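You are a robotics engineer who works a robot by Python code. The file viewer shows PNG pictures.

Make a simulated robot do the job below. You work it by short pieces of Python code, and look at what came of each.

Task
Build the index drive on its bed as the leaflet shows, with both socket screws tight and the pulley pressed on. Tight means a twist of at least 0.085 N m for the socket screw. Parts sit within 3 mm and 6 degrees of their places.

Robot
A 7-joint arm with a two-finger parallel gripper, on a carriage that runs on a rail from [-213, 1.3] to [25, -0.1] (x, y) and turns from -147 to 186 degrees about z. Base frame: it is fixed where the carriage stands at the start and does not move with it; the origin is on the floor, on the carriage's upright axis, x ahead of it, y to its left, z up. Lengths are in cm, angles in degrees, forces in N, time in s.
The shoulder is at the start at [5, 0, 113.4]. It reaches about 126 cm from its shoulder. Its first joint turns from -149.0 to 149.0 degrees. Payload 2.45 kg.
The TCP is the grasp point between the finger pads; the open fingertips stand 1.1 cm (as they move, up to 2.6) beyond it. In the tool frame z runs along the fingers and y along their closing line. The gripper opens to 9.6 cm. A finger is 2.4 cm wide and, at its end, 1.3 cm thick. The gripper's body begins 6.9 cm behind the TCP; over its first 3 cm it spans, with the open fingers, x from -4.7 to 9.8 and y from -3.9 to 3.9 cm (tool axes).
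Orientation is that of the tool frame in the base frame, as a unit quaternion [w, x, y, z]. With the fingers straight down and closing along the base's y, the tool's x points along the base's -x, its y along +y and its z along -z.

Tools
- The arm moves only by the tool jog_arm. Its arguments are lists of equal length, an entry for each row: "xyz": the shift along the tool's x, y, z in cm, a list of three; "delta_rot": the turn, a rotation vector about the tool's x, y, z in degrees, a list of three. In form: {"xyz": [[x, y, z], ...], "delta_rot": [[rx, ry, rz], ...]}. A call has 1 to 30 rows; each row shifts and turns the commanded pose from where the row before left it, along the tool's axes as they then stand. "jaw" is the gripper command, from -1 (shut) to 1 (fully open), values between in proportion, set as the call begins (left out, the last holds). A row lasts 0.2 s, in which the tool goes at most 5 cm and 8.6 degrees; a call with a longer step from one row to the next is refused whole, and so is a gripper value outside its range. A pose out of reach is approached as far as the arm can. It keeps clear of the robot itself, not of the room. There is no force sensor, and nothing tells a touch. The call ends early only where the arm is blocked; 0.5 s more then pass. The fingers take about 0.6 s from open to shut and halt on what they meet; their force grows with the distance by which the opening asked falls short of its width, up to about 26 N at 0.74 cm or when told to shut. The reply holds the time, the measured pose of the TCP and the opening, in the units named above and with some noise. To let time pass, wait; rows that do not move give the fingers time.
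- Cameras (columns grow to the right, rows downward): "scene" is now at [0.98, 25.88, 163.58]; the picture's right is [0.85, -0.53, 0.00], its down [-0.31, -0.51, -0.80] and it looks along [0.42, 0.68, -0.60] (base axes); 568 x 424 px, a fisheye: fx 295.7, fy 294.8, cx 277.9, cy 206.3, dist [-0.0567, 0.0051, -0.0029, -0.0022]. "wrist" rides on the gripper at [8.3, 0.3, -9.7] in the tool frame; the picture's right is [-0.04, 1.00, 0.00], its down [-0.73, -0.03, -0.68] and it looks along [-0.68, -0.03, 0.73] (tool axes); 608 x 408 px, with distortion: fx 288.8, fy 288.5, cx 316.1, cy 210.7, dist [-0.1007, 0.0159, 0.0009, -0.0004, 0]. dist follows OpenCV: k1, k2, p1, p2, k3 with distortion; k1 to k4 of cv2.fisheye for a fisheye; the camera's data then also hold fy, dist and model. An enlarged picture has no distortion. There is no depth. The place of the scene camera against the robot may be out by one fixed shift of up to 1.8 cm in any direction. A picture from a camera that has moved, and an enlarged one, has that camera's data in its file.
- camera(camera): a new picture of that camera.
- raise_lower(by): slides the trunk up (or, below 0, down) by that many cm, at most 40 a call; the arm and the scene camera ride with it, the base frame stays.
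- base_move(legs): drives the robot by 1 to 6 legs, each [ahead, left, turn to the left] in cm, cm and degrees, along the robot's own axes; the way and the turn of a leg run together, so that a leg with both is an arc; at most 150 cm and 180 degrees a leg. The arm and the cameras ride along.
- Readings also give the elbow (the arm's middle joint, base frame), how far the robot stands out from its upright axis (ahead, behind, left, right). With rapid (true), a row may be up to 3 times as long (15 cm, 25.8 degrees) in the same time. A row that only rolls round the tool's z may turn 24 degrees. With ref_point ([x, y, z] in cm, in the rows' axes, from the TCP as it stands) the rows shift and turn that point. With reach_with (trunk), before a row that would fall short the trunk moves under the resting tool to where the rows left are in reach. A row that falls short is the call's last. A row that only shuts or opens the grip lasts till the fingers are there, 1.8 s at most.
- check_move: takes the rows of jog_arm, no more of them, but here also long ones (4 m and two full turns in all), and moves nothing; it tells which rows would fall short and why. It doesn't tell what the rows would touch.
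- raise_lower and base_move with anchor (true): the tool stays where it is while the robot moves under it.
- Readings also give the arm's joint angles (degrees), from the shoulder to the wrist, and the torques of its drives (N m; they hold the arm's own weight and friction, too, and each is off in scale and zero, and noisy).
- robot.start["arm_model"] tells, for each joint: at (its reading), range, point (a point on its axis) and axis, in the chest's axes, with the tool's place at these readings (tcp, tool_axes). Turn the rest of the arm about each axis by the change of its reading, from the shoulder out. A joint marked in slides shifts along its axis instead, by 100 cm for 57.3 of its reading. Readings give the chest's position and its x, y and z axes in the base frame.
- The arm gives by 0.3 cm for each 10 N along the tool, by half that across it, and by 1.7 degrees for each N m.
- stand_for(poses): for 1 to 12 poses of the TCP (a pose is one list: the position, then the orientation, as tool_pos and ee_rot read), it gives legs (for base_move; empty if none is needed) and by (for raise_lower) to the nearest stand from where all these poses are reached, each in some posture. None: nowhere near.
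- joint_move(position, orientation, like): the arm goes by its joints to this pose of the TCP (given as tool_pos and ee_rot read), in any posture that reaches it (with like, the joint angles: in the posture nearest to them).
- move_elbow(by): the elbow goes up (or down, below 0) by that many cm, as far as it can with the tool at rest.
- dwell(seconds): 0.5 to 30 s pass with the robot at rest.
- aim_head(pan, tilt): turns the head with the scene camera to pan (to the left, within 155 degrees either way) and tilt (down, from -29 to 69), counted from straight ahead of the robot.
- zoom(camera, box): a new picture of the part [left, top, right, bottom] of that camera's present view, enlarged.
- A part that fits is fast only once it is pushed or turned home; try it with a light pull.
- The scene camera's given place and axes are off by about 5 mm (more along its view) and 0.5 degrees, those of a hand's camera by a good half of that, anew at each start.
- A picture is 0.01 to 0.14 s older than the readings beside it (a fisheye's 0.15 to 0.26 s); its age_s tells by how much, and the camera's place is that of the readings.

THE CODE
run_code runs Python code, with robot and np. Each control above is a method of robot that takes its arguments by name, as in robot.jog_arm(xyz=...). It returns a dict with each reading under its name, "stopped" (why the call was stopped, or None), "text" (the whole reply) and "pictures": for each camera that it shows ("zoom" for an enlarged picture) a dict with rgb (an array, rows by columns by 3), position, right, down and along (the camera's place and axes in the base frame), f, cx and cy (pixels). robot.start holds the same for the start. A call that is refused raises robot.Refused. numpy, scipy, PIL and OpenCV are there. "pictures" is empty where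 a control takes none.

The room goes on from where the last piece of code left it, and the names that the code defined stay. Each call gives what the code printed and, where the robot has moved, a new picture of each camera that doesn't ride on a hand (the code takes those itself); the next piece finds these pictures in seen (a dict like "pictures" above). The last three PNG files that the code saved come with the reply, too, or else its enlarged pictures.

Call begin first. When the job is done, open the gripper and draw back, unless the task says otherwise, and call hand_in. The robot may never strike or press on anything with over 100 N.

Request:
begin()

```text
The code runs in /workdir/runs/start0.
time: 0.0
tool_pos: [65.96, -0.88, 119.77]
ee_rot: [0.0, -0.001, 1.0, 0.0]
grip_width: 9.55
joint angles: [0.9, 114.7, 6.1, 6.1, 0.0, -114.7, -0.9]
joint torques: [-0.98, 19.96, 14.76, 13.41, 0.08, 0.12, 0.22]
elbow: [56.89, -0.81, 137.45]
trunk travel left (down, up): [-63.9, 7.1]
robot x, y, heading: [0.58, 0.1, -0.0]
stands out: [70.7, 234.0, 32.6, 21.8]
chest position: [-0.08, -0.07, 113.45]
chest axes: [[1.0, 0.0, 0.0], [0.0, 1.0, 0.0], [0.0, 0.0, 1.0]]
head pan, tilt: [58.3, 36.7]
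at 0 s; pictures: scene
```

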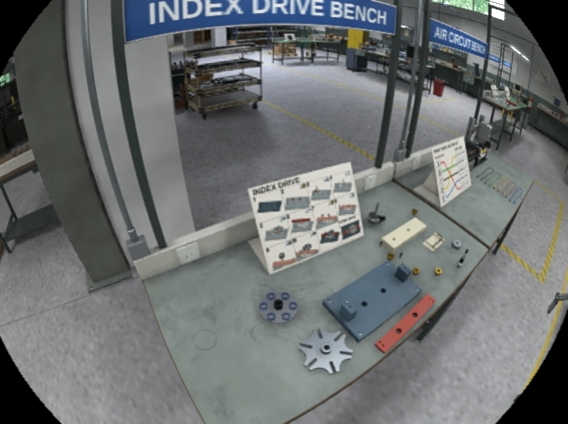

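```python
print(robot.start.keys())
print(robot.start['arm_model'])
import PIL.Image as I
def save(p,name):
    I.fromarray(np.asarray(p['rgb']).astype(np.uint8)).save(name)
r=robot.zoom(camera='scene',box=[240,155,375,280]); save(r['pictures']['zoom'],'a.png'); print(r['text'])
print({k:v for k,v in r['pictures']['zoom'].items() if k!='rgb'}, r['pictures']['zoom']['rgb'].shape)
r=robot.zoom(camera='scene',box=[355,190,485,300]); save(r['pictures']['zoom'],'b.png')
r=robot.zoom(camera='scene',box=[245,245,445,385]); save(r['pictures']['zoom'],'c.png')
```

```text
dict_keys(['stopped', 'text', 'time', 'tool_pos', 'ee_rot', 'grip_width', 'joint angles', 'joint torques', 'elbow', 'trunk travel left (down, up)', 'robot x, y, heading', 'stands out', 'chest position', 'chest axes', 'head pan, tilt', 'pictures', 'arm_model'])
{'at': [0.91, 114.71, 6.05, 6.05, 0.0, -114.71, -0.91], 'range': [[-147.0, 147.0], [38.0, 138.0], [0.0, 17.0], [0.0, 17.0], [-164.0, 164.0], [-115.0, 115.0], [-172.0, 172.0]], 'point': [[5.0, 0.0, -13.0], [5.0, 0.0, 0.0], [45.48, -0.64, 18.63], [56.9, -0.82, 23.88], [56.9, -0.82, 23.88], [65.98, -0.96, 28.06], [65.98, -0.96, 21.56]], 'axis': [[0.0, 0.0, -1.0], [-0.0158, -0.9999, 0.0], [0.9083, -0.0144, 0.418], [0.9083, -0.0144, 0.418], [0.9083, -0.0144, 0.418], [-0.0158, -0.9999, 0.0], [0.0001, 0.0, -1.0]], 'slides': [False, False, True, True, False, False, False], 'tcp': [65.98, -0.96, 6.4], 'tool_axes': [[-1.0, 0.0, -0.0001], [0.0, 1.0, 0.0], [0.0001, 0.0, -1.0]]}
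3.96 times; it has an f, cx and cy of its own
{'position': array([  0.98,  25.88, 163.58]), 'right': array([ 0.8509, -0.5253,  0.    ]), 'down': array([-0.3142, -0.509 , -0.8014]), 'along': array([ 0.4209,  0.6819, -0.5982]), 'f': 1171.5, 'cx': 154.9, 'cy': 234.7, 'age_s': 0.222} (568, 568, 3)
at 0 s; pictures: a.png, b.png, c.png
```

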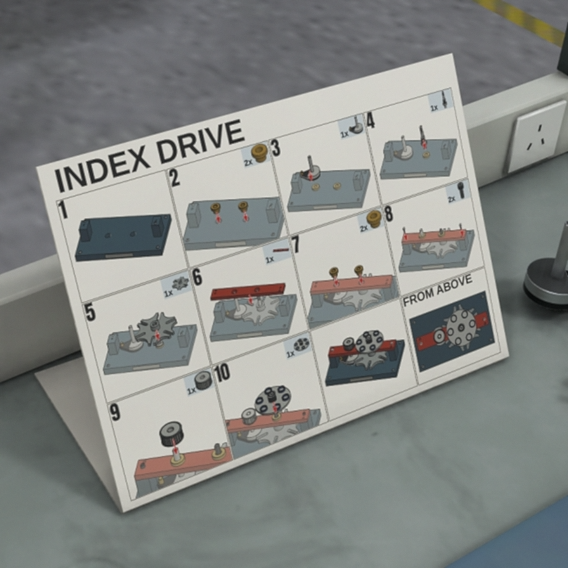

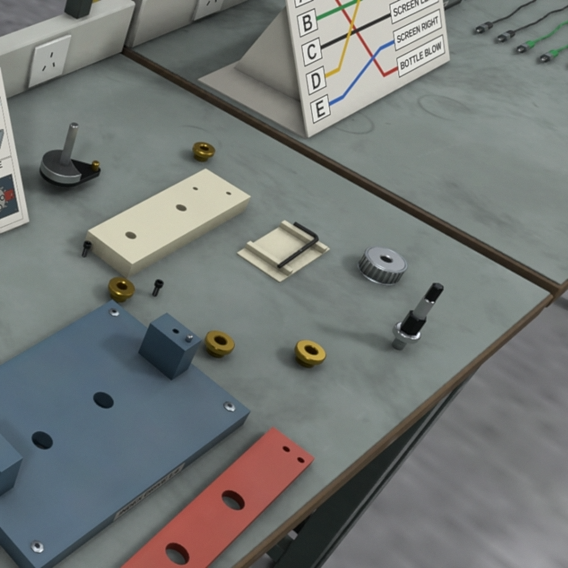

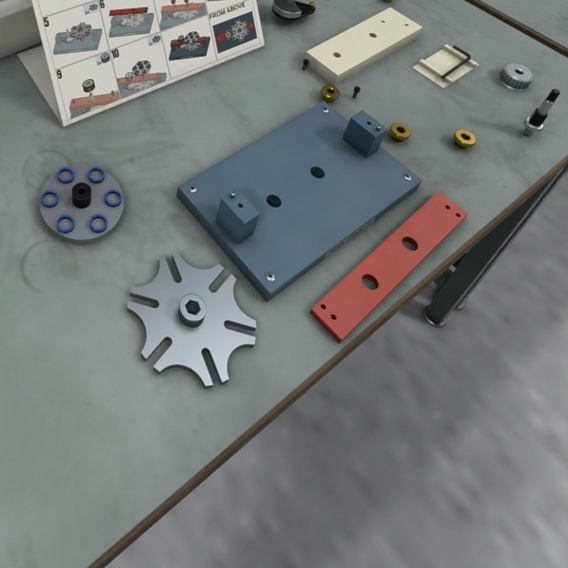

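```python
def zs(box,name,cam='scene',up=2):
    r=robot.zoom(camera=cam,box=box); p=r['pictures']['zoom']
    im=I.fromarray(np.asarray(p['rgb']).astype(np.uint8))
    if up!=1: im=im.resize((int(im.width*up),int(im.height*up)),I.LANCZOS)
    im.save(name); print(r['text']); return p
zs([248,175,318,245],'a.png',up=1.7)
zs([298,165,368,235],'b.png',up=1.7)
zs([258,205,338,278],'c.png',up=1.7)
```

```text
7.17 times; it has an f, cx and cy of its own
7.17 times; it has an f, cx and cy of its own
6.84 times; it has an f, cx and cy of its own
at 0 s; pictures: a.png, b.png, c.png
```

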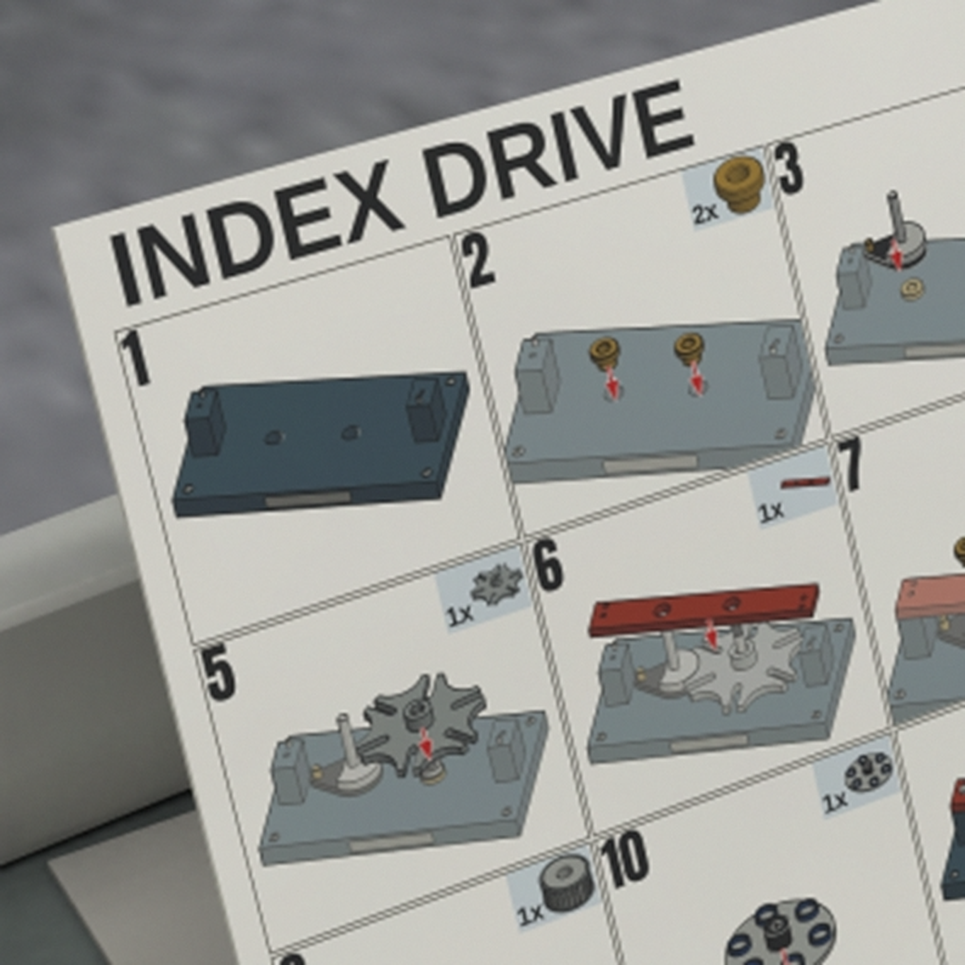

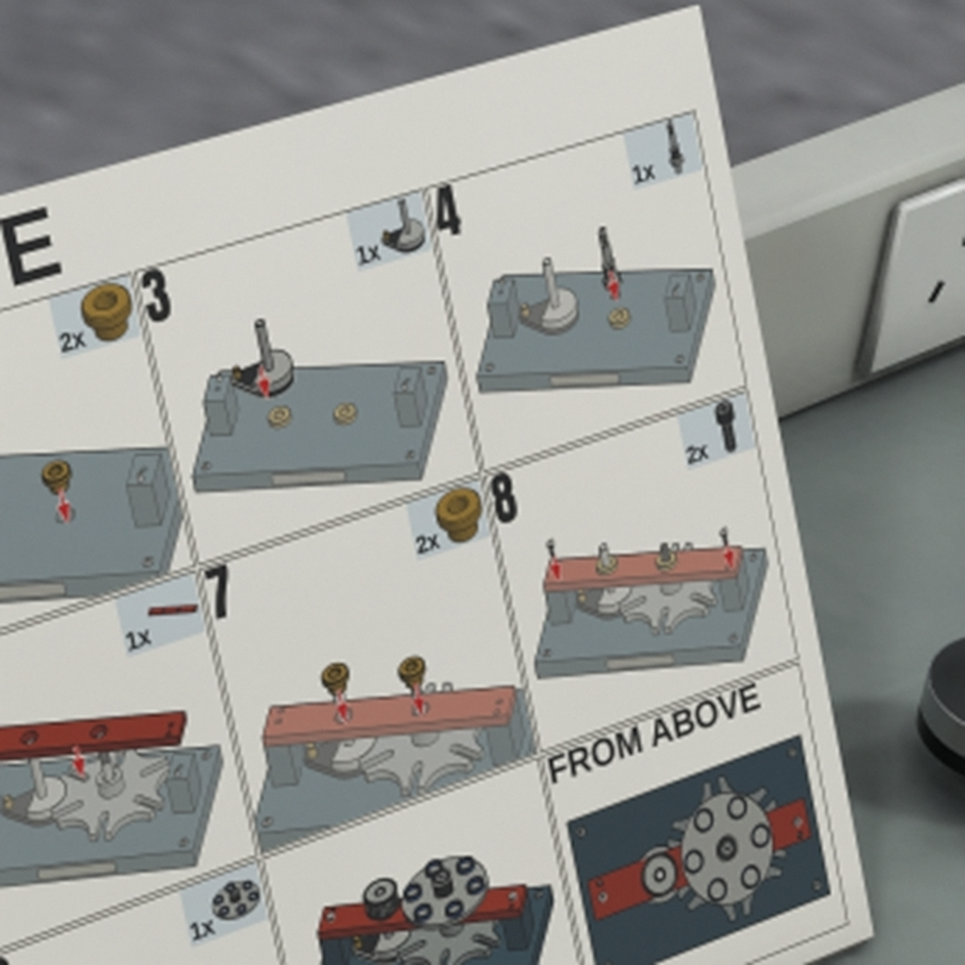

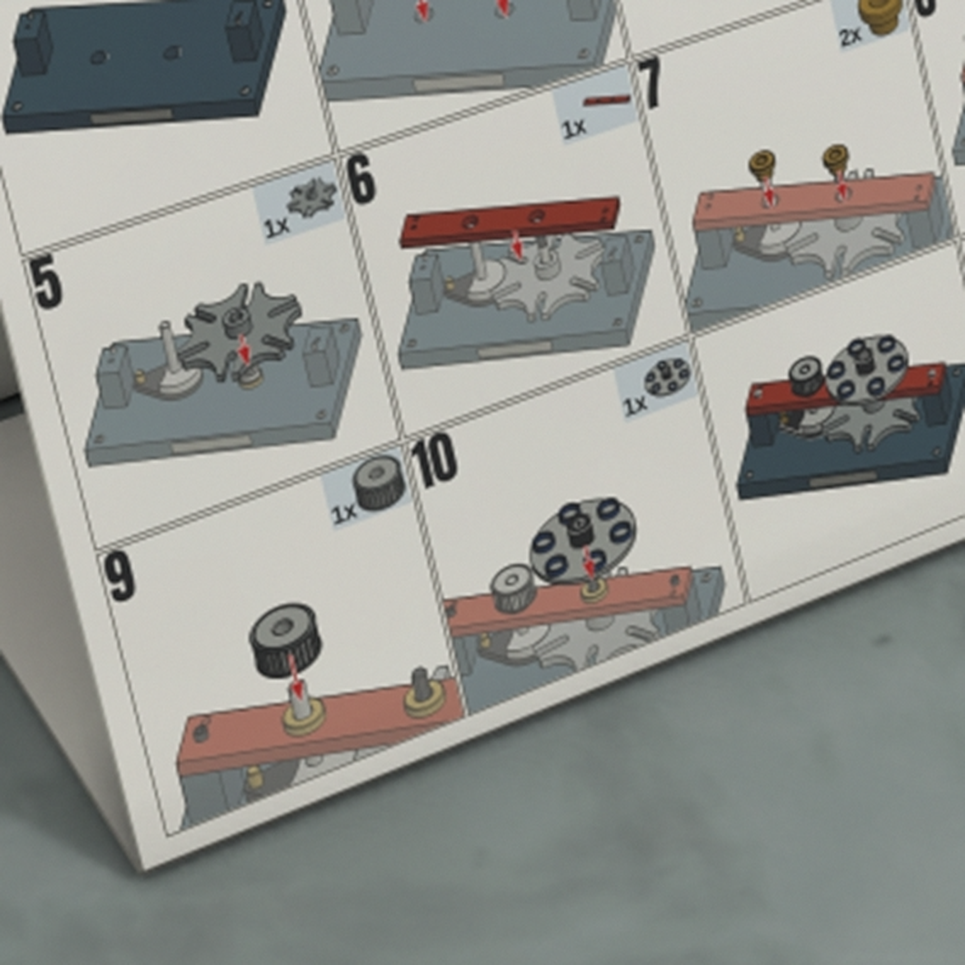

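```python
import cv2, time, json, pickle
from scipy.spatial.transform import Rotation as Rot
np.set_printoptions(precision=3,suppress=True,linewidth=160)
def q2R(q): return Rot.from_quat([q[1],q[2],q[3],q[0]]).as_matrix()
def R2q(R):
    q=Rot.from_matrix(R).as_quat(); return [float(q[3]),float(q[0]),float(q[1]),float(q[2])]
r=robot.camera(camera='wrist'); print(r.keys()); print(r['text'])
p=r['pictures']['wrist']; print({k:v for k,v in p.items() if k!='rgb'})
save(p,'a.png')
print({k:v for k,v in robot.start['pictures']['scene'].items() if k!='rgb'})
r=robot.dwell(seconds=0.5); print(r)
```

```text
dict_keys(['stopped', 'text', 'taken', 'pictures'])
taken
{'position': array([ 57.65,  -0.71, 129.62]), 'right': array([0.04 , 0.999, 0.   ]), 'down': array([ 0.734, -0.029,  0.679]), 'along': array([ 0.678, -0.027, -0.734]), 'f': 288.8, 'cx': 316.1, 'cy': 210.7, 'fy': 288.5, 'dist': array([-0.101,  0.016,  0.001, -0.   ,  0.   ]), 'model': 'radial', 'age_s': 0.037}
{'position': array([  0.98,  25.88, 163.58]), 'right': array([ 0.851, -0.525,  0.   ]), 'down': array([-0.314, -0.509, -0.801]), 'along': array([ 0.421,  0.682, -0.598]), 'f': 295.7, 'cx': 277.9, 'cy': 206.3, 'fy': 294.8, 'dist': array([-0.057,  0.005, -0.003, -0.002]), 'model': 'fisheye', 'age_s': 0.222}
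{'stopped': None, 'text': 'time: 0.5\ntool_pos: [65.96, -0.88, 119.77]\nee_rot: [0.0, -0.001, 1.0, 0.0]\ngrip_width: 9.55\njoint angles: [0.9, 114.7, 6.1, 6.1, 0.0, -114.7, -0.9]\njoint torques: [-0.79, 19.85, 14.77, 14.1, -0.02, 0.1, 0.14]\nelbow: [56.89, -0.81, 137.45]\ntrunk travel left (down, up): [-63.9, 7.1]\nrobot x, y, heading: [0.58, 0.1, -0.0]\nstands out: [70.7, 234.0, 32.6, 21.8]\nchest position: [-0.08, -0.07, 113.45]\nchest axes: [[1.0, 0.0, 0.0], [0.0, 1.0, 0.0], [0.0, 0.0, 1.0]]\nhead pan, tilt: [58.3, 36.7]', 'time': 0.5, 'tool_pos': [65.96, -0.88, 119.77], 'ee_rot': [0.0, -0.001, 1.0, 0.0], 'grip_width': 9.55, 'joint angles': [0.9, 114.7, 6.1, 6.1, 0.0, -114.7, -0.9], 'joint torques': [-0.79, 19.85, 14.77, 14.1, -0.02, 0.1, 0.14], 'elbow': [56.89, -0.81, 137.45], 'trunk travel left (down, up)': [-63.9, 7.1], 'robot x, y, heading': [0.58, 0.1, -0.0], 'stands out': [70.7, 234.0, 32.6, 21.8], 'chest position': [-0.08, -0.07, 113.45], 'chest axes': [[1.0, 0.0, 0.0], [0.0, 1.0, 0.0], [0.0, 0.0, 1.0]], 'head pan, tilt': [58.3, 36.7], 'pictures': {}}
at 1 s; pictures: scene, a.png
```

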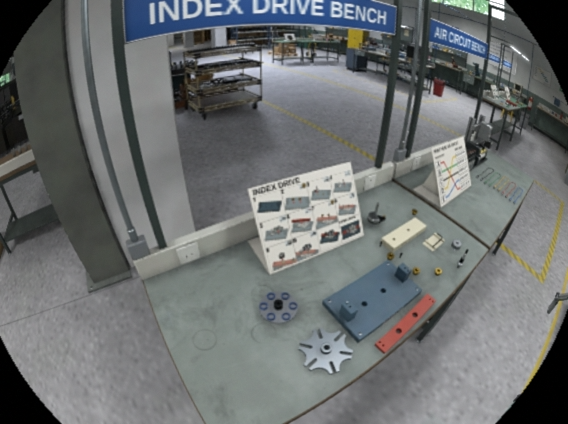

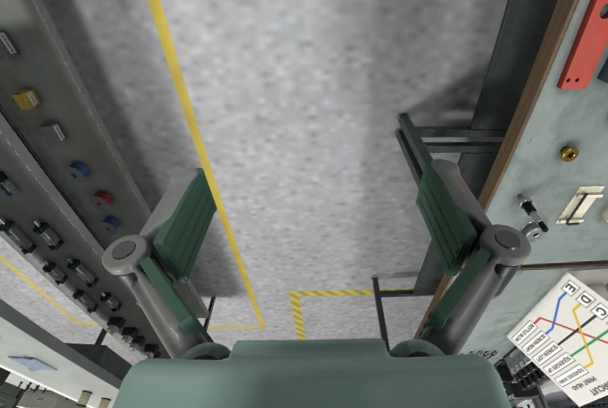

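```python
def ray(p,u,v):
    f=p['f']; fy=p.get('fy',f)
    K=np.array([[f,0,p['cx']],[0,fy,p['cy']],[0,0,1.]])
    pt=np.array([[[u,v]]],float)
    m=p.get('model')
    if m=='fisheye': x,y=cv2.fisheye.undistortPoints(pt,K,np.array(p['dist'],float))[0,0]
    elif m=='radial': x,y=cv2.undistortPointsIter(pt,K,np.array(p['dist'],float),None,None,(3,50,1e-9))[0,0] if hasattr(cv2,'undistortPointsIter') else cv2.undistortPoints(pt,K,np.array(p['dist'],float))[0,0]
    else: x,y=(u-p['cx'])/f,(v-p['cy'])/fy
    d=np.array(p['along'])+x*np.array(p['right'])+y*np.array(p['down'])
    return np.array(p['position'],float),d/np.linalg.norm(d)
def tri(rays):
    A=np.zeros((3,3));b=np.zeros(3)
    for o,d in rays:
        M=np.eye(3)-np.outer(d,d);A+=M;b+=M@o
    X=np.linalg.solve(A,b)
    return X,[float(np.linalg.norm(np.cross(X-o,d))) for o,d in rays]
def onz(p,u,v,z):
    o,d=ray(p,u,v); return o+d*(z-o[2])/d[2]
S=seen['scene']; W=p
print(tri([ray(S,438,270.5),ray(W,569,154)]))
print(tri([ray(S,435,301),ray(W,558,88)]))
print(tri([ray(S,461,255),ray(W,522,199)]))
X,_=tri([ray(S,438,270.5),ray(W,569,154)])
for n,(u,v) in dict(bed=(372,300),star=(326,351),dial=(278,307),driver=(375,218),block=(403,235),key=(433,242),pulley=(457,244),shaft=(460,266),bridge=(408,324),bushfar=(415,212),leafL=(272,274),leafR=(364,233),edge1=(290,423),edge2=(488,252)).items():
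    print(n,onz(S,u,v,X[2]-1))
```

```text
(array([86.735, 47.635, 84.578]), [0.49264860817284517, 0.49264860817285294])
(array([74.232, 39.367, 83.839]), [0.5544458776285167, 0.554445877628528])
(array([100.125,  44.311,  85.01 ]), [2.4153465524905076, 2.415346552490507])
bed [56.444 55.5   83.578]
star [32.026 49.459 83.578]
dial [28.879 71.019 83.578]
driver [89.655 86.759 83.578]
block [92.056 71.363 83.578]
key [100.765  59.787  83.578]
pulley [110.385  51.179  83.578]
shaft [99.401 42.649 83.578]
bridge [59.558 40.27  83.578]
bushfar [110.994  78.504  83.578]
leafL [34.549 84.213 83.578]
leafR [78.013 82.332 83.578]
edge1 [10.834 35.922 83.578]
edge2 [120.717  36.659  83.578]
at 1 s; pictures: none, as the robot has not moved
```

```python
class St: pass
st=St(); st.last=None; st.log=[]
def upd(r):
    if 'tool_pos' in r:
        st.last=r; st.p=np.array(r['tool_pos'],float); st.R=q2R(r['ee_rot'])
    return r
upd(robot.dwell(seconds=0.5))
st.cp=st.p.copy(); st.cR=st.R.copy()
def Rz(a): return Rot.from_euler('z',a,degrees=True).as_matrix()
def Rdown(psi,tilt=0,roll=0):
    # psi: azimuth that the camera looks to; tilt>0: fingers lean toward psi direction
    R0=np.array([[-1,0,0],[0,1,0],[0,0,-1.]])
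    return Rz(psi)@Rot.from_euler('y',-tilt,degrees=True).as_matrix()@Rot.from_euler('x',roll,degrees=True).as_matrix()@R0
def rows_for(p0,R0,way,step=4.0,astep=7.0):
    xyz=[];rot=[];p=p0.copy();R=R0.copy()
    for (p1,R1) in way:
        p1=np.array(p1,float); R1=R if R1 is None else R1
        rv=Rot.from_matrix(R.T@R1).as_rotvec()
        n=max(1,int(np.ceil(np.linalg.norm(p1-p)/step-1e-9)),int(np.ceil(np.degrees(np.linalg.norm(rv))/astep-1e-9)))
        dp=(p1-p)/n; dR=Rot.from_rotvec(rv/n).as_matrix()
        for i in range(n):
            xyz.append([float(v) for v in R.T@dp]); rot.append([float(v) for v in np.degrees(rv/n)])
            p=p+dp; R=R@dR
    return xyz,rot,p,R
def status(tag=''):
    r=st.last
    e=st.p-st.cp; a=np.degrees(Rot.from_matrix(st.R@st.cR.T).as_rotvec())
    print(tag,'t',r['time'],'p',st.p,'err',e,'aerr',np.round(a,2),'grip',r['grip_width'],'q',r['joint angles'],'tq',r['joint torques'],'STOP '+str(r['stopped']) if r['stopped'] else '')
def path(way,step=4.0,astep=7.0,jaw=None,quiet=False,settle=0):
    xyz,rot,p,R=rows_for(st.cp,st.cR,way,step,astep)
    xyz+= [[0,0,0]]*settle; rot+=[[0,0,0]]*settle
    for i in range(0,len(xyz),30):
        kw={} if jaw is None else dict(jaw=jaw)
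        r=upd(robot.jog_arm(xyz=xyz[i:i+30],delta_rot=rot[i:i+30],**kw))
        if r['stopped']:
            print('STOPPED',r['text']); st.cp=st.p.copy(); st.cR=st.R.copy(); raise RuntimeError('stopped')
    st.cp=p; st.cR=R
    if not quiet: status()
    return r
def go(p,R=None,**k): return path([(p,R)],**k)
def rel(d,**k): return go(st.cp+np.array(d,float),None,**k)
def check(way):
    xyz,rot,p,R=rows_for(st.cp,st.cR,way,step=30,astep=40)
    return robot.check_move(xyz=xyz,delta_rot=rot)['text']
def wpic(name=None,up=1.6,rot=False):
    p=robot.camera(camera='wrist')['pictures']['wrist']
    if name:
        im=I.fromarray(np.asarray(p['rgb']).astype(np.uint8))
        if up!=1: im=im.resize((int(im.width*up),int(im.height*up)),I.LANCZOS)
        im.save(name)
    return p
r=upd(robot.raise_lower(by=7)); print(r['text'])
st.cp=st.p.copy(); st.cR=st.R.copy()
print(check([([60,30,120],Rdown(45))]))
```

```text
time: 2.4
tool_pos: [65.99, -1.0, 126.71]
ee_rot: [0.0, -0.001, 1.0, 0.0]
grip_width: 9.55
joint angles: [0.9, 114.4, 6.0, 6.0, 0.0, -114.4, -0.9]
joint torques: [-1.56, 20.93, 14.56, 13.77, 0.09, 0.05, 0.13]
elbow: [57.08, -0.96, 144.21]
trunk travel left (down, up): [-70.9, 0.1]
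robot x, y, heading: [0.58, 0.1, -0.0]
stands out: [70.7, 234.0, 32.6, 21.9]
chest position: [0.05, -0.01, 120.67]
chest axes: [[1.0, 0.0, -0.0001], [0.0, 1.0, 0.0], [0.0001, 0.0, 1.0]]
head pan, tilt: [58.3, 36.7]
every row is in reach
at 2 s; pictures: scene
```

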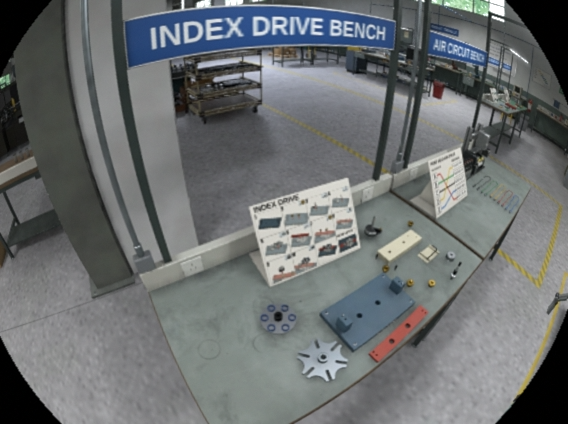

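```python
r=upd(robot.base_move(legs=[[24,0,0]])); print(r['text'])
st.cp=st.p.copy(); st.cR=Rdown(0)
print(check([([80,30,120],Rdown(45)),([56,42,112],Rdown(90))]))
path([([80,30,120],Rdown(45)),([56,42,112],Rdown(90))])
P1=wpic('a.png'); print({k:v for k,v in P1.items() if k!='rgb'})
```

```text
time: 4.5
tool_pos: [90.18, -0.99, 126.69]
ee_rot: [0.0, -0.001, 1.0, 0.0]
grip_width: 9.55
joint angles: [0.9, 114.5, 6.0, 6.0, 0.0, -114.5, -0.9]
joint torques: [-1.56, 20.04, 15.47, 13.56, -0.01, 0.21, 0.25]
elbow: [81.06, -1.05, 144.12]
trunk travel left (down, up): [-71.2, -0.2]
robot x, y, heading: [24.15, -0.57, -0.0]
stands out: [70.7, 258.3, 32.6, 21.9]
chest position: [24.21, -0.22, 120.69]
chest axes: [[1.0, 0.0015, -0.0002], [-0.0015, 1.0, -0.0002], [0.0002, 0.0002, 1.0]]
head pan, tilt: [58.3, 36.7]
every row is in reach
 t 8.2 p [ 55.94  41.97 112.31] err [-0.06 -0.03  0.31] aerr [-0.32 -0.16 -0.  ] grip 9.55 q [-57.7, 104.9, 1.6, 1.6, -0.3, -104.9, -32.3] tq [-0.8, 17.1, 9.17, 9.89, 0.13, 0.14, 0.27] 
{'position': array([ 55.62,  33.65, 121.95]), 'right': array([-0.999,  0.041, -0.004]), 'down': array([0.028, 0.736, 0.676]), 'along': array([ 0.031,  0.676, -0.737]), 'f': 288.8, 'cx': 316.1, 'cy': 210.7, 'fy': 288.5, 'dist': array([-0.101,  0.016,  0.001, -0.   ,  0.   ]), 'model': 'radial', 'age_s': 0.054}
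at 8 s; pictures: scene, a.png
```

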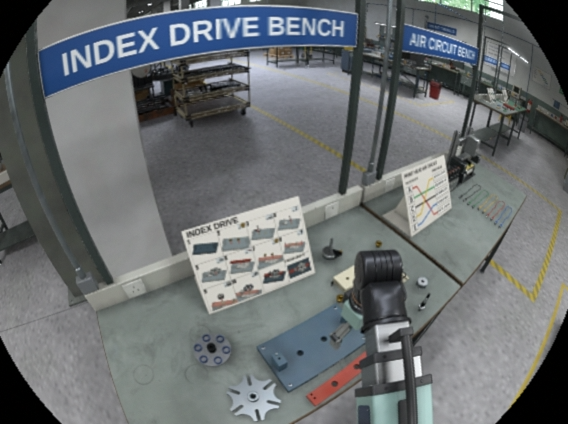

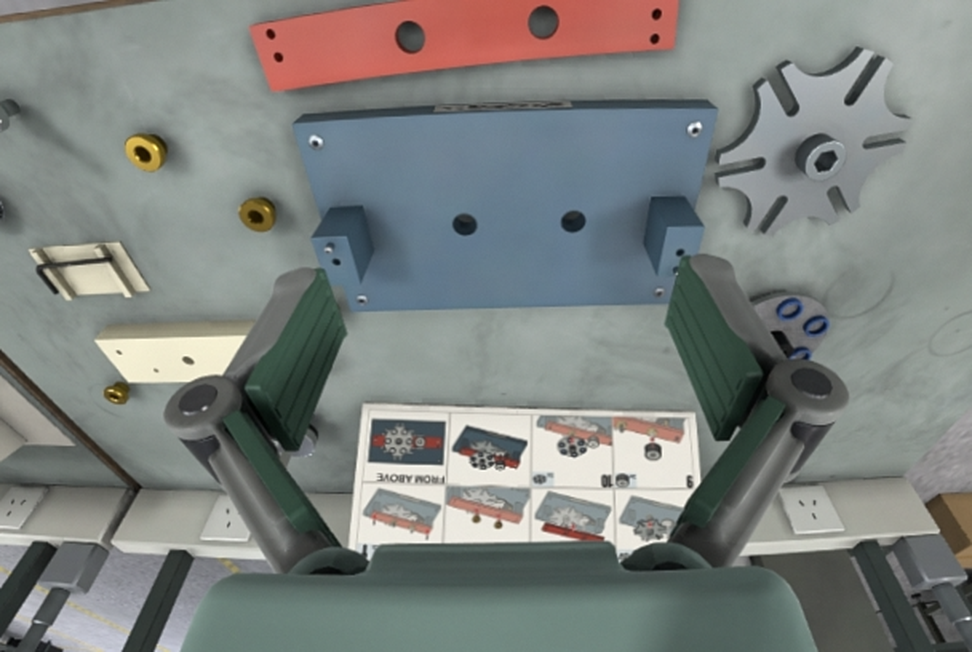

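```python
for i in range(4):
    r=upd(robot.dwell(seconds=0.5)); p=wpic()
    print(r['tool_pos'],r['ee_rot'],r['joint torques'],r['chest position'],p['position'],repr(p['along'].tolist()))
p=zs([140,0,450,200],'a.png',cam='wrist',up=1.6); print(p['rgb'].shape, p['f'],p['cx'],p['cy'],p['position'],p['along'])
p=zs([0,50,200,270],'b.png',cam='wrist',up=1.6)
p=zs([430,10,590,240],'c.png',cam='wrist',up=1.6)
```

```text
[55.91, 41.99, 112.35] [0.0, 0.708, -0.706, 0.0] [-0.73, 16.89, 8.09, 9.17, 0.12, 0.12, 0.37] [24.24, -0.25, 120.69] [ 55.48  33.69 122.01] [0.0234, 0.6776, -0.7351]
[55.92, 41.99, 112.35] [0.0, 0.708, -0.706, 0.0] [-1.27, 16.8, 8.34, 8.69, -0.08, 0.12, 0.15] [24.24, -0.24, 120.69] [ 55.48  33.69 122.01] [0.0236, 0.6776, -0.7351]
[55.91, 41.99, 112.35] [0.0, 0.708, -0.706, 0.0] [-1.47, 15.97, 9.35, 8.88, 0.03, 0.2, 0.17] [24.24, -0.24, 120.69] [ 55.48  33.69 122.01] [0.0236, 0.6776, -0.7351]
[55.91, 41.99, 112.35] [0.0, 0.708, -0.706, 0.0] [-1.01, 16.42, 9.01, 10.1, 0.11, 0.12, 0.22] [24.24, -0.24, 120.69] [ 55.48  33.69 122.01] [0.0236, 0.6776, -0.7351]
1.79 times; it has an f, cx and cy of its own
(410, 608, 3) 517.4 347.3 422.8 [ 55.48  33.69 122.01] [ 0.024  0.678 -0.735]
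1.61 times; it has an f, cx and cy of its own
1.55 times; it has an f, cx and cy of its own
at 10 s; pictures: scene, a.png, b.png, c.png
```

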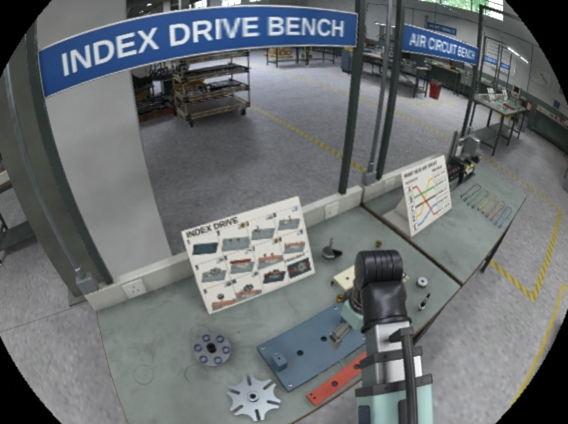

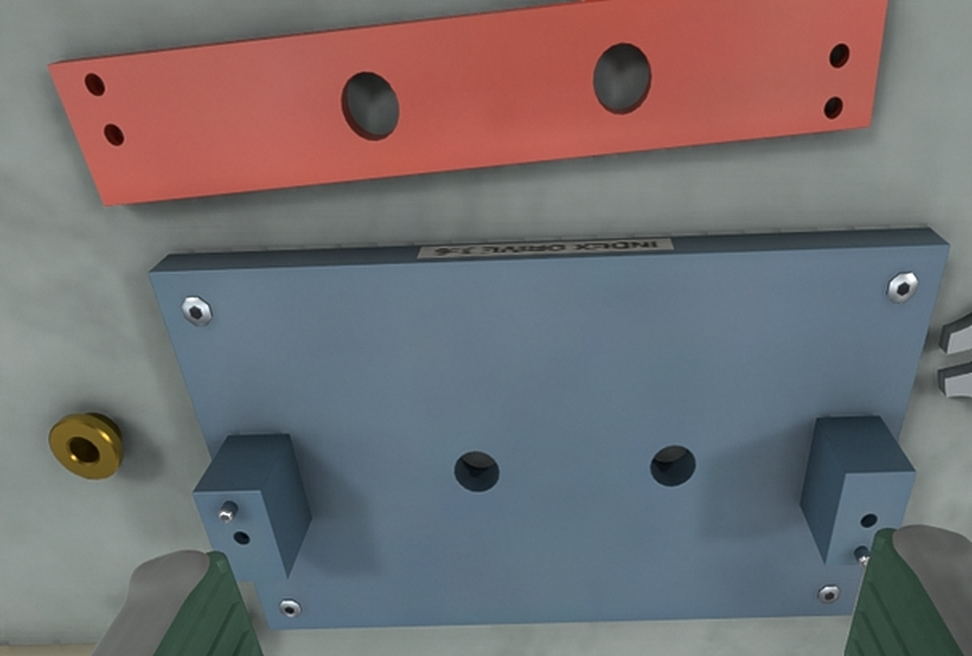

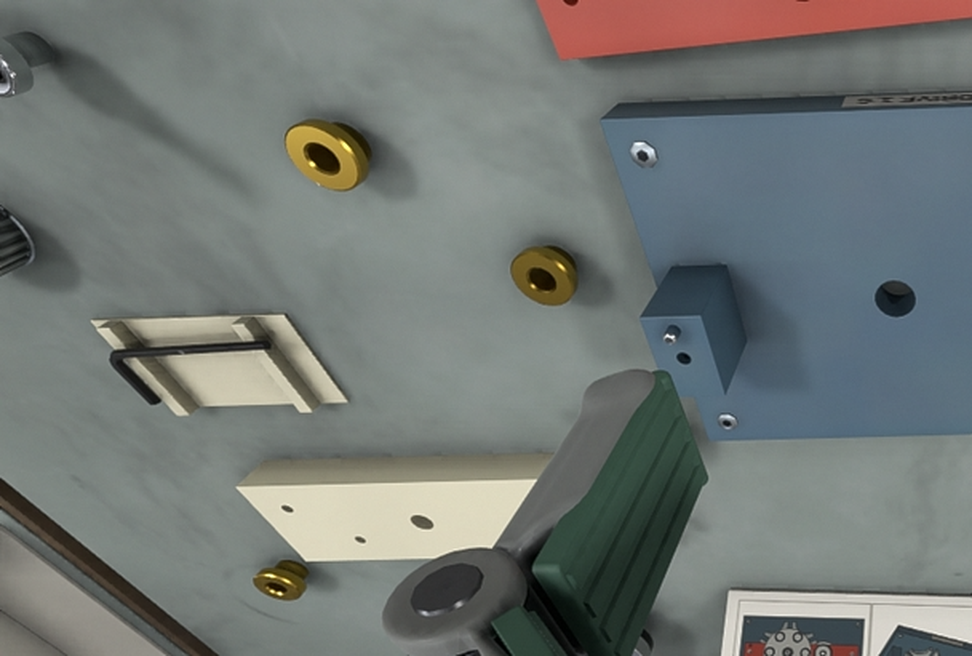

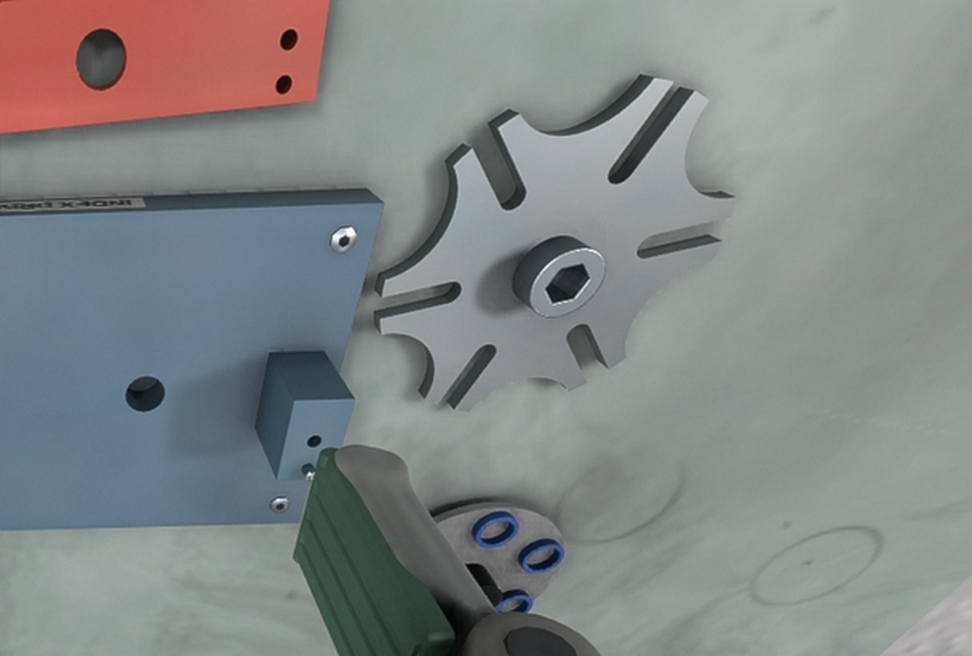

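```python
views={}
def grab(name,boxes=(),wait=True):
    if wait: upd(robot.dwell(seconds=0.5))
    p=wpic(); v=dict(name=name,p=st.p.copy(),R=st.R.copy(),cp=st.cp.copy(),cR=st.cR.copy(),full=p,z=[],last=st.last)
    for b in boxes: v['z'].append(robot.zoom(camera='wrist',box=[float(x) for x in b])['pictures']['zoom'])
    views[name]=v; return v
def show(p,name,up=1.6):
    im=I.fromarray(np.asarray(p['rgb'] if isinstance(p,dict) else p).astype(np.uint8))
    if up!=1: im=im.resize((int(im.width*up),int(im.height*up)),I.LANCZOS)
    im.save(name)
v=grab('s1',[[140,0,450,200]])
go([88,50,106],Rdown(90))
v=grab('s2',[[150,0,460,210]]); show(v['full'],'a.png'); show(v['z'][0],'b.png')
```

```text
t 13.7 p [ 87.92  49.97 106.26] err [-0.08 -0.03  0.26] aerr [0.   0.   0.16] grip 9.55 q [-40.4, 95.3, 9.0, 9.0, 0.0, -95.4, -49.7] tq [-1.8, 24.91, 1.62, 3.52, 0.16, 0.21, 0.18]
at 14 s; pictures: scene, a.png, b.png
```

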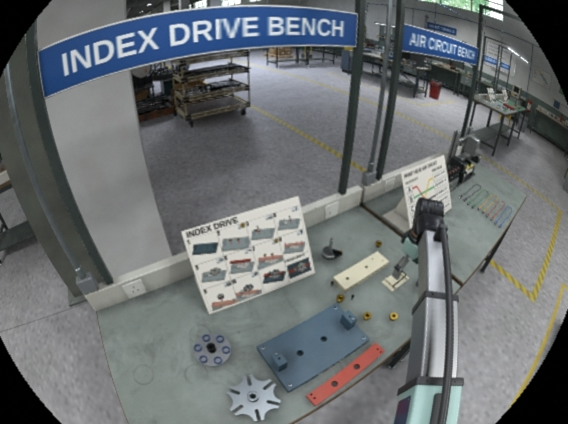

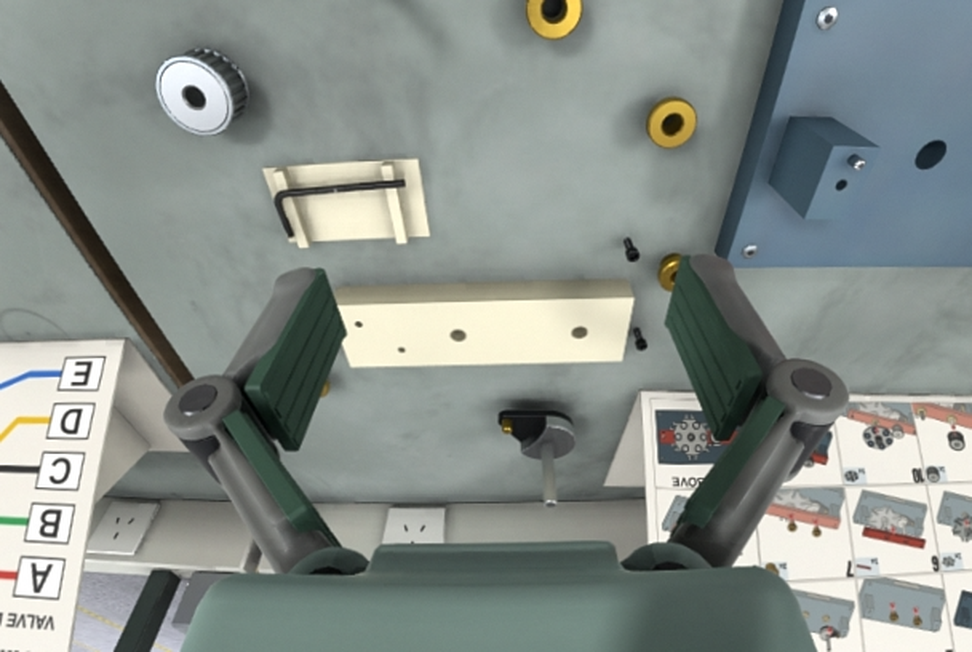

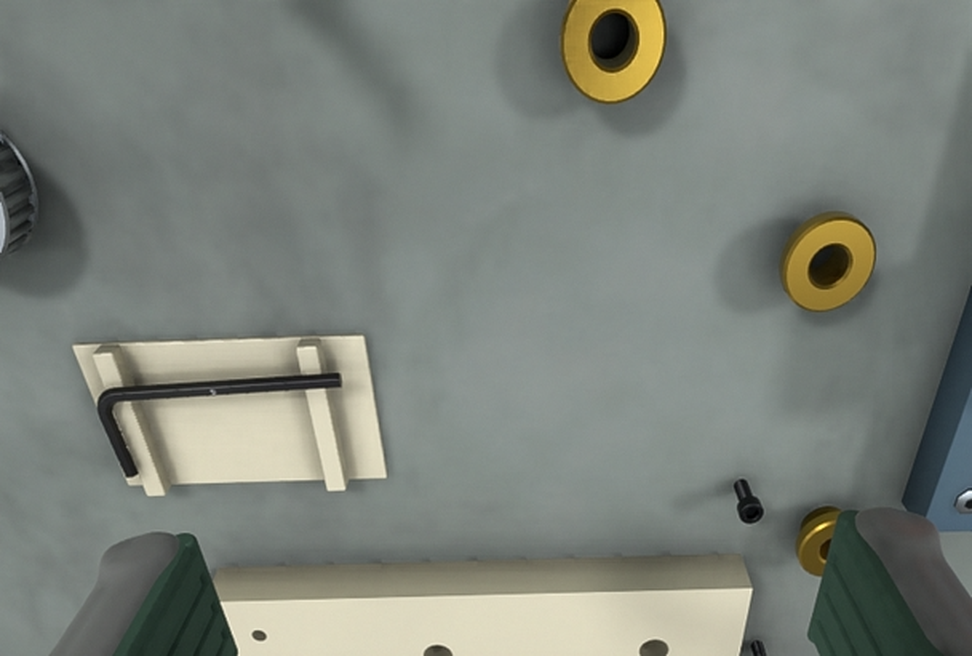

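```python
go([90,68,104],Rdown(90))
v=grab('s3',[[150,0,460,210],[270,110,400,240],[130,60,230,160],[400,0,520,100]]); show(v['full'],'a.png'); show(v['z'][1],'b.png',1.3)
go([92,36,106],Rdown(70))
v=grab('s4',[[150,0,460,210]]); show(v['full'],'c.png')
```

```text
t 15.7 p [ 89.9   68.08 104.16] err [-0.1   0.08  0.16] aerr [-0.16  0.    0.08] grip 9.55 q [-48.3, 93.2, 13.0, 13.0, -0.1, -93.4, -41.8] tq [-1.21, 30.11, 0.04, 2.88, 0.22, 0.26, 0.11] 
 t 18.6 p [ 91.9   36.05 106.02] err [-0.1   0.05  0.02] aerr [0.35 0.1  0.3 ] grip 9.55 q [-29.8, 95.5, 7.6, 7.6, 0.3, -95.4, -40.4] tq [-0.97, 24.42, 3.33, 4.95, -0.04, 0.11, 0.21]
at 19 s; pictures: scene, a.png, b.png, c.png
```

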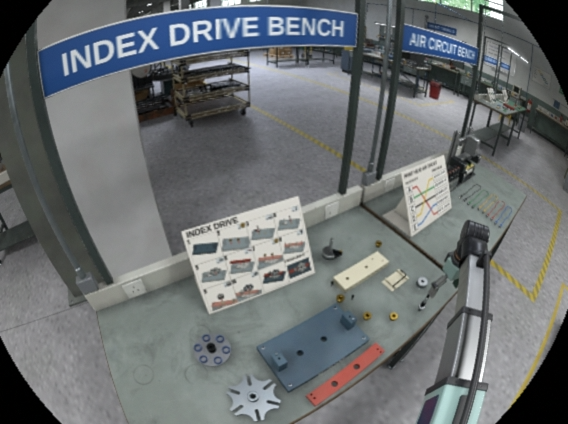

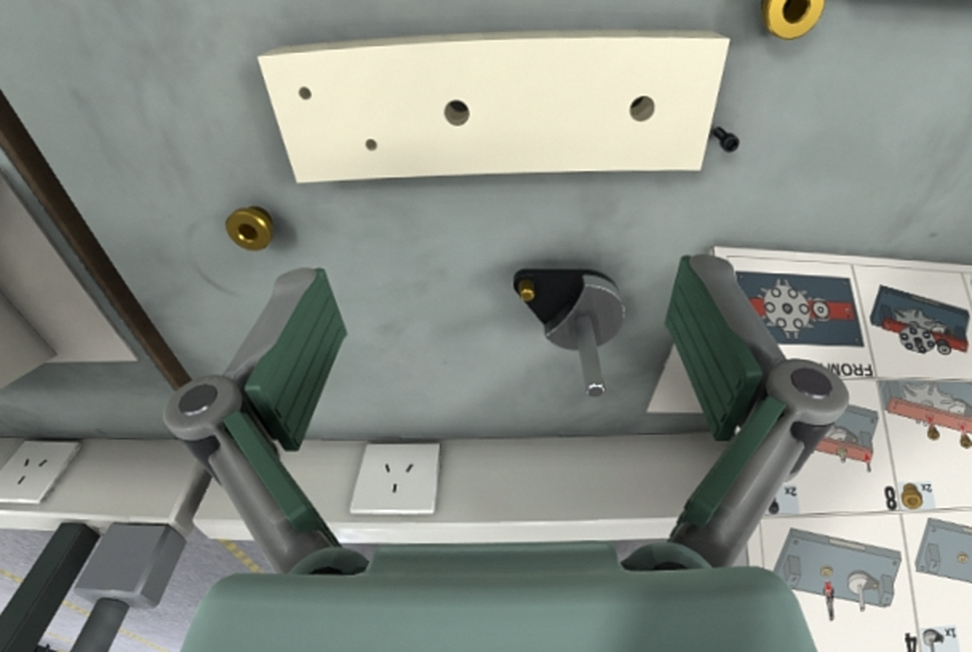

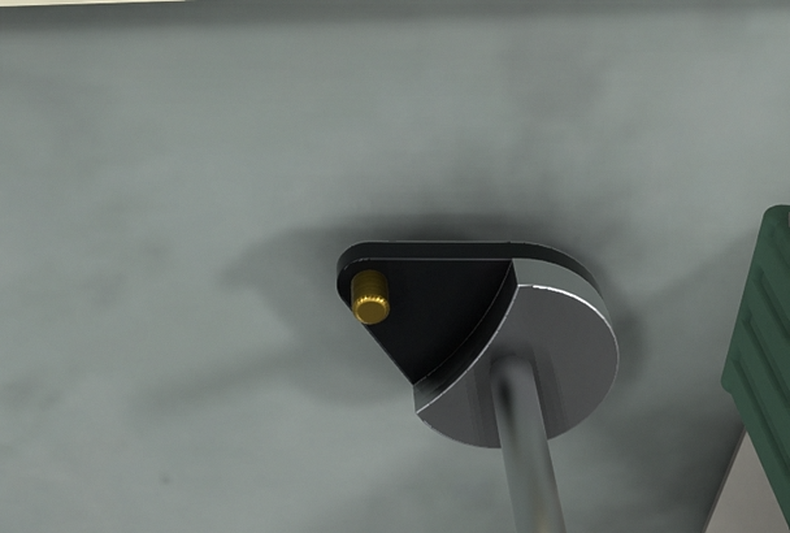

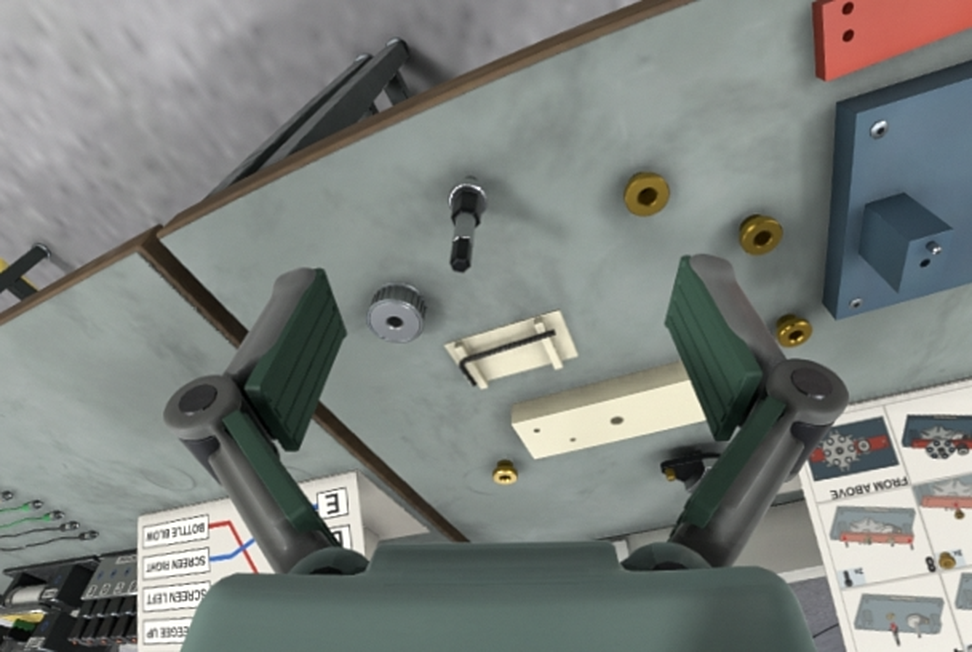

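```python
def T(*obs):
    X,e=tri([ray(views[n]['full'],(u+.5)/1.6-.5,(v+.5)/1.6-.5) for n,u,v in obs]); return X,np.round(e,2)
print('bushA',T(('s1',145,153),('s2',554,9),('s4',647,195)))
print('bushB',T(('s1',256,215),('s2',672,123),('s4',762,237)))
print('bushC',T(('s3',796,8),('s4',795,333)))
print('bushD',T(('s1',114,394),('s3',247,231),('s4',504,478)))
print('pulley',T(('s2',194,97),('s4',395,322)))
print('dowelR',T(('s1',329,249),('s2',858,163),('s4',937,249)))
print('holeR',T(('s1',336,262),('s2',841,185),('s4',925,263)))
print('boltFR',T(('s1',315,142),('s2',827,18),('s4',879,129)))
print('boltBR',T(('s1',362,299),('s2',750,251),('s4',855,303)))
print('bed hole R',T(('s1',464,224),('s2',931,155)))
print('blockhole',T(('s1',188,360),('s2',458,335),('s3',457,113),('s4',616,420)))
print('blockhole s1',T(('s2',359,324),('s3',305,93),('s4',536,430)))
print('blockhole s2',T(('s2',402,350),('s3',371,145),('s4',573,439)))
print('driver top',T(('s2',551,503),('s3',595,390)))
print('screw2 top',T(('s2',642,345),('s3',730,144)))
print('key end',T(('s2',405,184),('s4',555,333)))
zs([255,95,335,180],'a.png',cam='wrist',up=1.3)
zs([380,95,520,230],'b.png',cam='wrist',up=1.5)
zs([220,165,375,255],'c.png',cam='wrist',up=1.6)
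```

```text
bushA (array([84.959, 44.804, 86.661]), array([0.14, 0.16, 0.03]))
bushB (array([77.522, 50.991, 86.83 ]), array([0.05, 0.09, 0.05]))
bushC (array([74.838, 62.376, 86.895]), array([0.01, 0.01]))
bushD (array([107.526,  74.427,  86.718]), array([0.37, 0.26, 0.31]))
pulley (array([106.133,  47.602,  87.786]), array([0.06, 0.06]))
dowelR (array([69.073, 50.935, 93.122]), array([0.06, 0.08, 0.03]))
holeR (array([69.123, 52.452, 92.554]), array([0.05, 0.06, 0.01]))
boltFR (array([70.122, 44.884, 87.635]), array([0.09, 0.07, 0.01]))
boltBR (array([70.141, 60.027, 87.457]), array([0.02, 0.04, 0.04]))
bed hole R (array([59.615, 52.427, 87.603]), array([0.02, 0.02]))
blockhole (array([92.424, 67.481, 87.515]), array([0.21, 0.09, 0.21, 0.05]))
blockhole s1 (array([100.408,  65.612,  87.9  ]), array([0.05, 0.04, 0.05]))
blockhole s2 (array([97.41 , 68.662, 87.894]), array([0.07, 0.08, 0.11]))
driver top (array([84.932, 80.992, 95.809]), array([0.06, 0.06]))
screw2 top (array([76.804, 69.367, 87.437]), array([0.04, 0.04]))
key end (array([94.677, 54.34 , 86.948]), array([0.03, 0.03]))
4.68 times; it has an f, cx and cy of its own
2.83 times; it has an f, cx and cy of its own
3.88 times; it has an f, cx and cy of its own
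at 19 s; pictures: a.png, b.png, c.png
```

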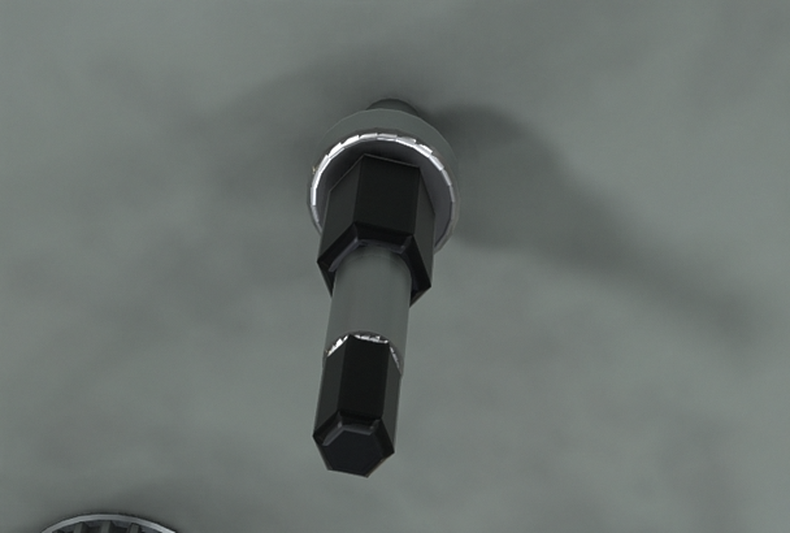

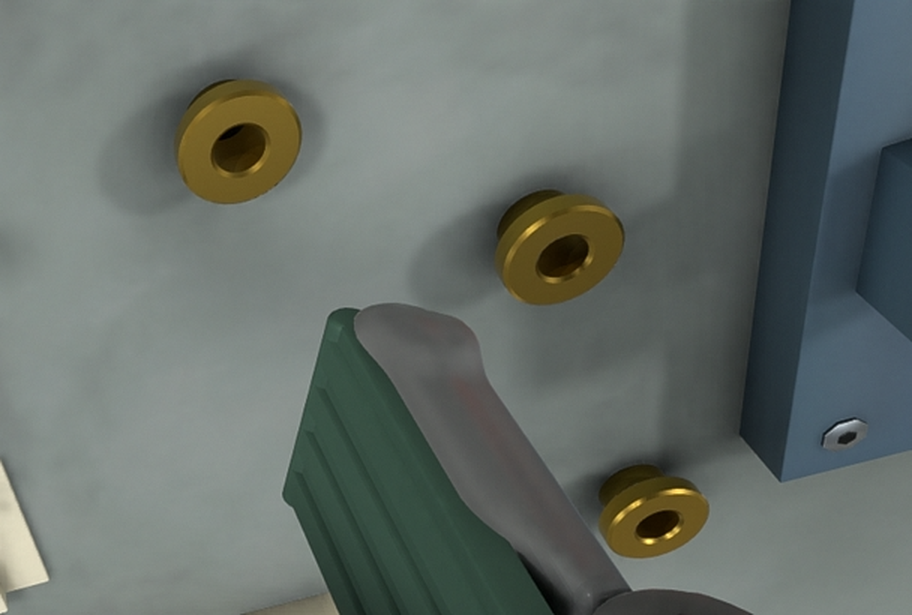

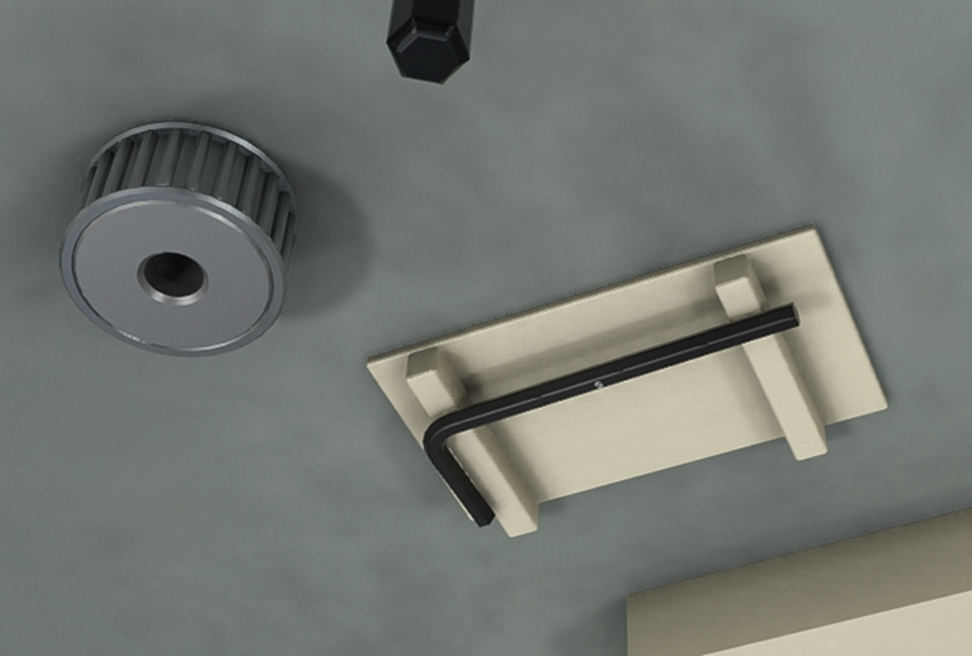

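```python
def proj(p,X):
    X=np.atleast_2d(np.array(X,float))-np.array(p['position'])
    x=X@np.array(p['right']); y=X@np.array(p['down']); z=X@np.array(p['along'])
    x=x/z;y=y/z
    m=p.get('model')
    if m=='radial':
        k1,k2,p1,p2,k3=p['dist']; r2=x*x+y*y; s=1+k1*r2+k2*r2*r2+k3*r2**3
        x,y=x*s+2*p1*x*y+p2*(r2+2*x*x),y*s+p1*(r2+2*y*y)+2*p2*x*y
    elif m=='fisheye':
        k=p['dist']; r=np.hypot(x,y); t=np.arctan(r); td=t*(1+k[0]*t**2+k[1]*t**4+k[2]*t**6+k[3]*t**8); s=td/np.maximum(r,1e-9); x=x*s;y=y*s
    return np.stack([p['f']*x+p['cx'],p.get('fy',p['f'])*y+p['cy']],-1)
def boxat(p,X,half):
    u,v=proj(p,X)[0]; H,W=p['rgb'].shape[:2]
    hw,hh=(half,half) if np.isscalar(half) else half
    u=min(max(u,hw),W-hw); v=min(max(v,hh),H-hh)
    return [float(u-hw),float(v-hh),float(u+hw),float(v+hh)]
def zat(v,X,half=(51,34)):
    z=robot.zoom(camera='wrist',box=boxat(v['full'],X,half))['pictures']['zoom']; v['z'].append(z); return z
def tile(ims,name,cols=2,up=1.0):
    ims=[np.asarray(i['rgb'] if isinstance(i,dict) else i).astype(np.uint8) for i in ims]
    h=max(i.shape[0] for i in ims); w=max(i.shape[1] for i in ims); rows=(len(ims)+cols-1)//cols
    o=np.zeros((h*rows,w*cols,3),np.uint8)
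    for k,i in enumerate(ims): o[(k//cols)*h:(k//cols)*h+i.shape[0],(k%cols)*w:(k%cols)*w+i.shape[1]]=i
    show(o,name,up)
path([([75,42,108],Rdown(90)),([56,52,100],Rdown(90))])
v=grab('c0'); show(v['full'],'a.png')
z=[zat(v,X) for X in [(59.6,52.4,87.5),(69.1,51.7,92.6),(70.1,44.9,87.5),(51.9,52.4,87.5)]]
print([(a['rgb'].shape,a['f']) for a in z])
tile(z,'b.png')
```

```text
t 21.8 p [ 56.01  51.99 100.26] err [ 0.01 -0.01  0.26] aerr [ 0.16 -0.    0.16] grip 9.55 q [-62.8, 91.1, 3.6, 3.6, 0.0, -90.9, -27.2] tq [-1.04, 18.51, -1.48, 1.9, 0.14, 0.3, 0.16] 
[((410, 608, 3), 1616.6), ((410, 608, 3), 1442.2), ((410, 608, 3), 1292.2), ((410, 608, 3), 1607.9)]
at 22 s; pictures: scene, a.png, b.png
```

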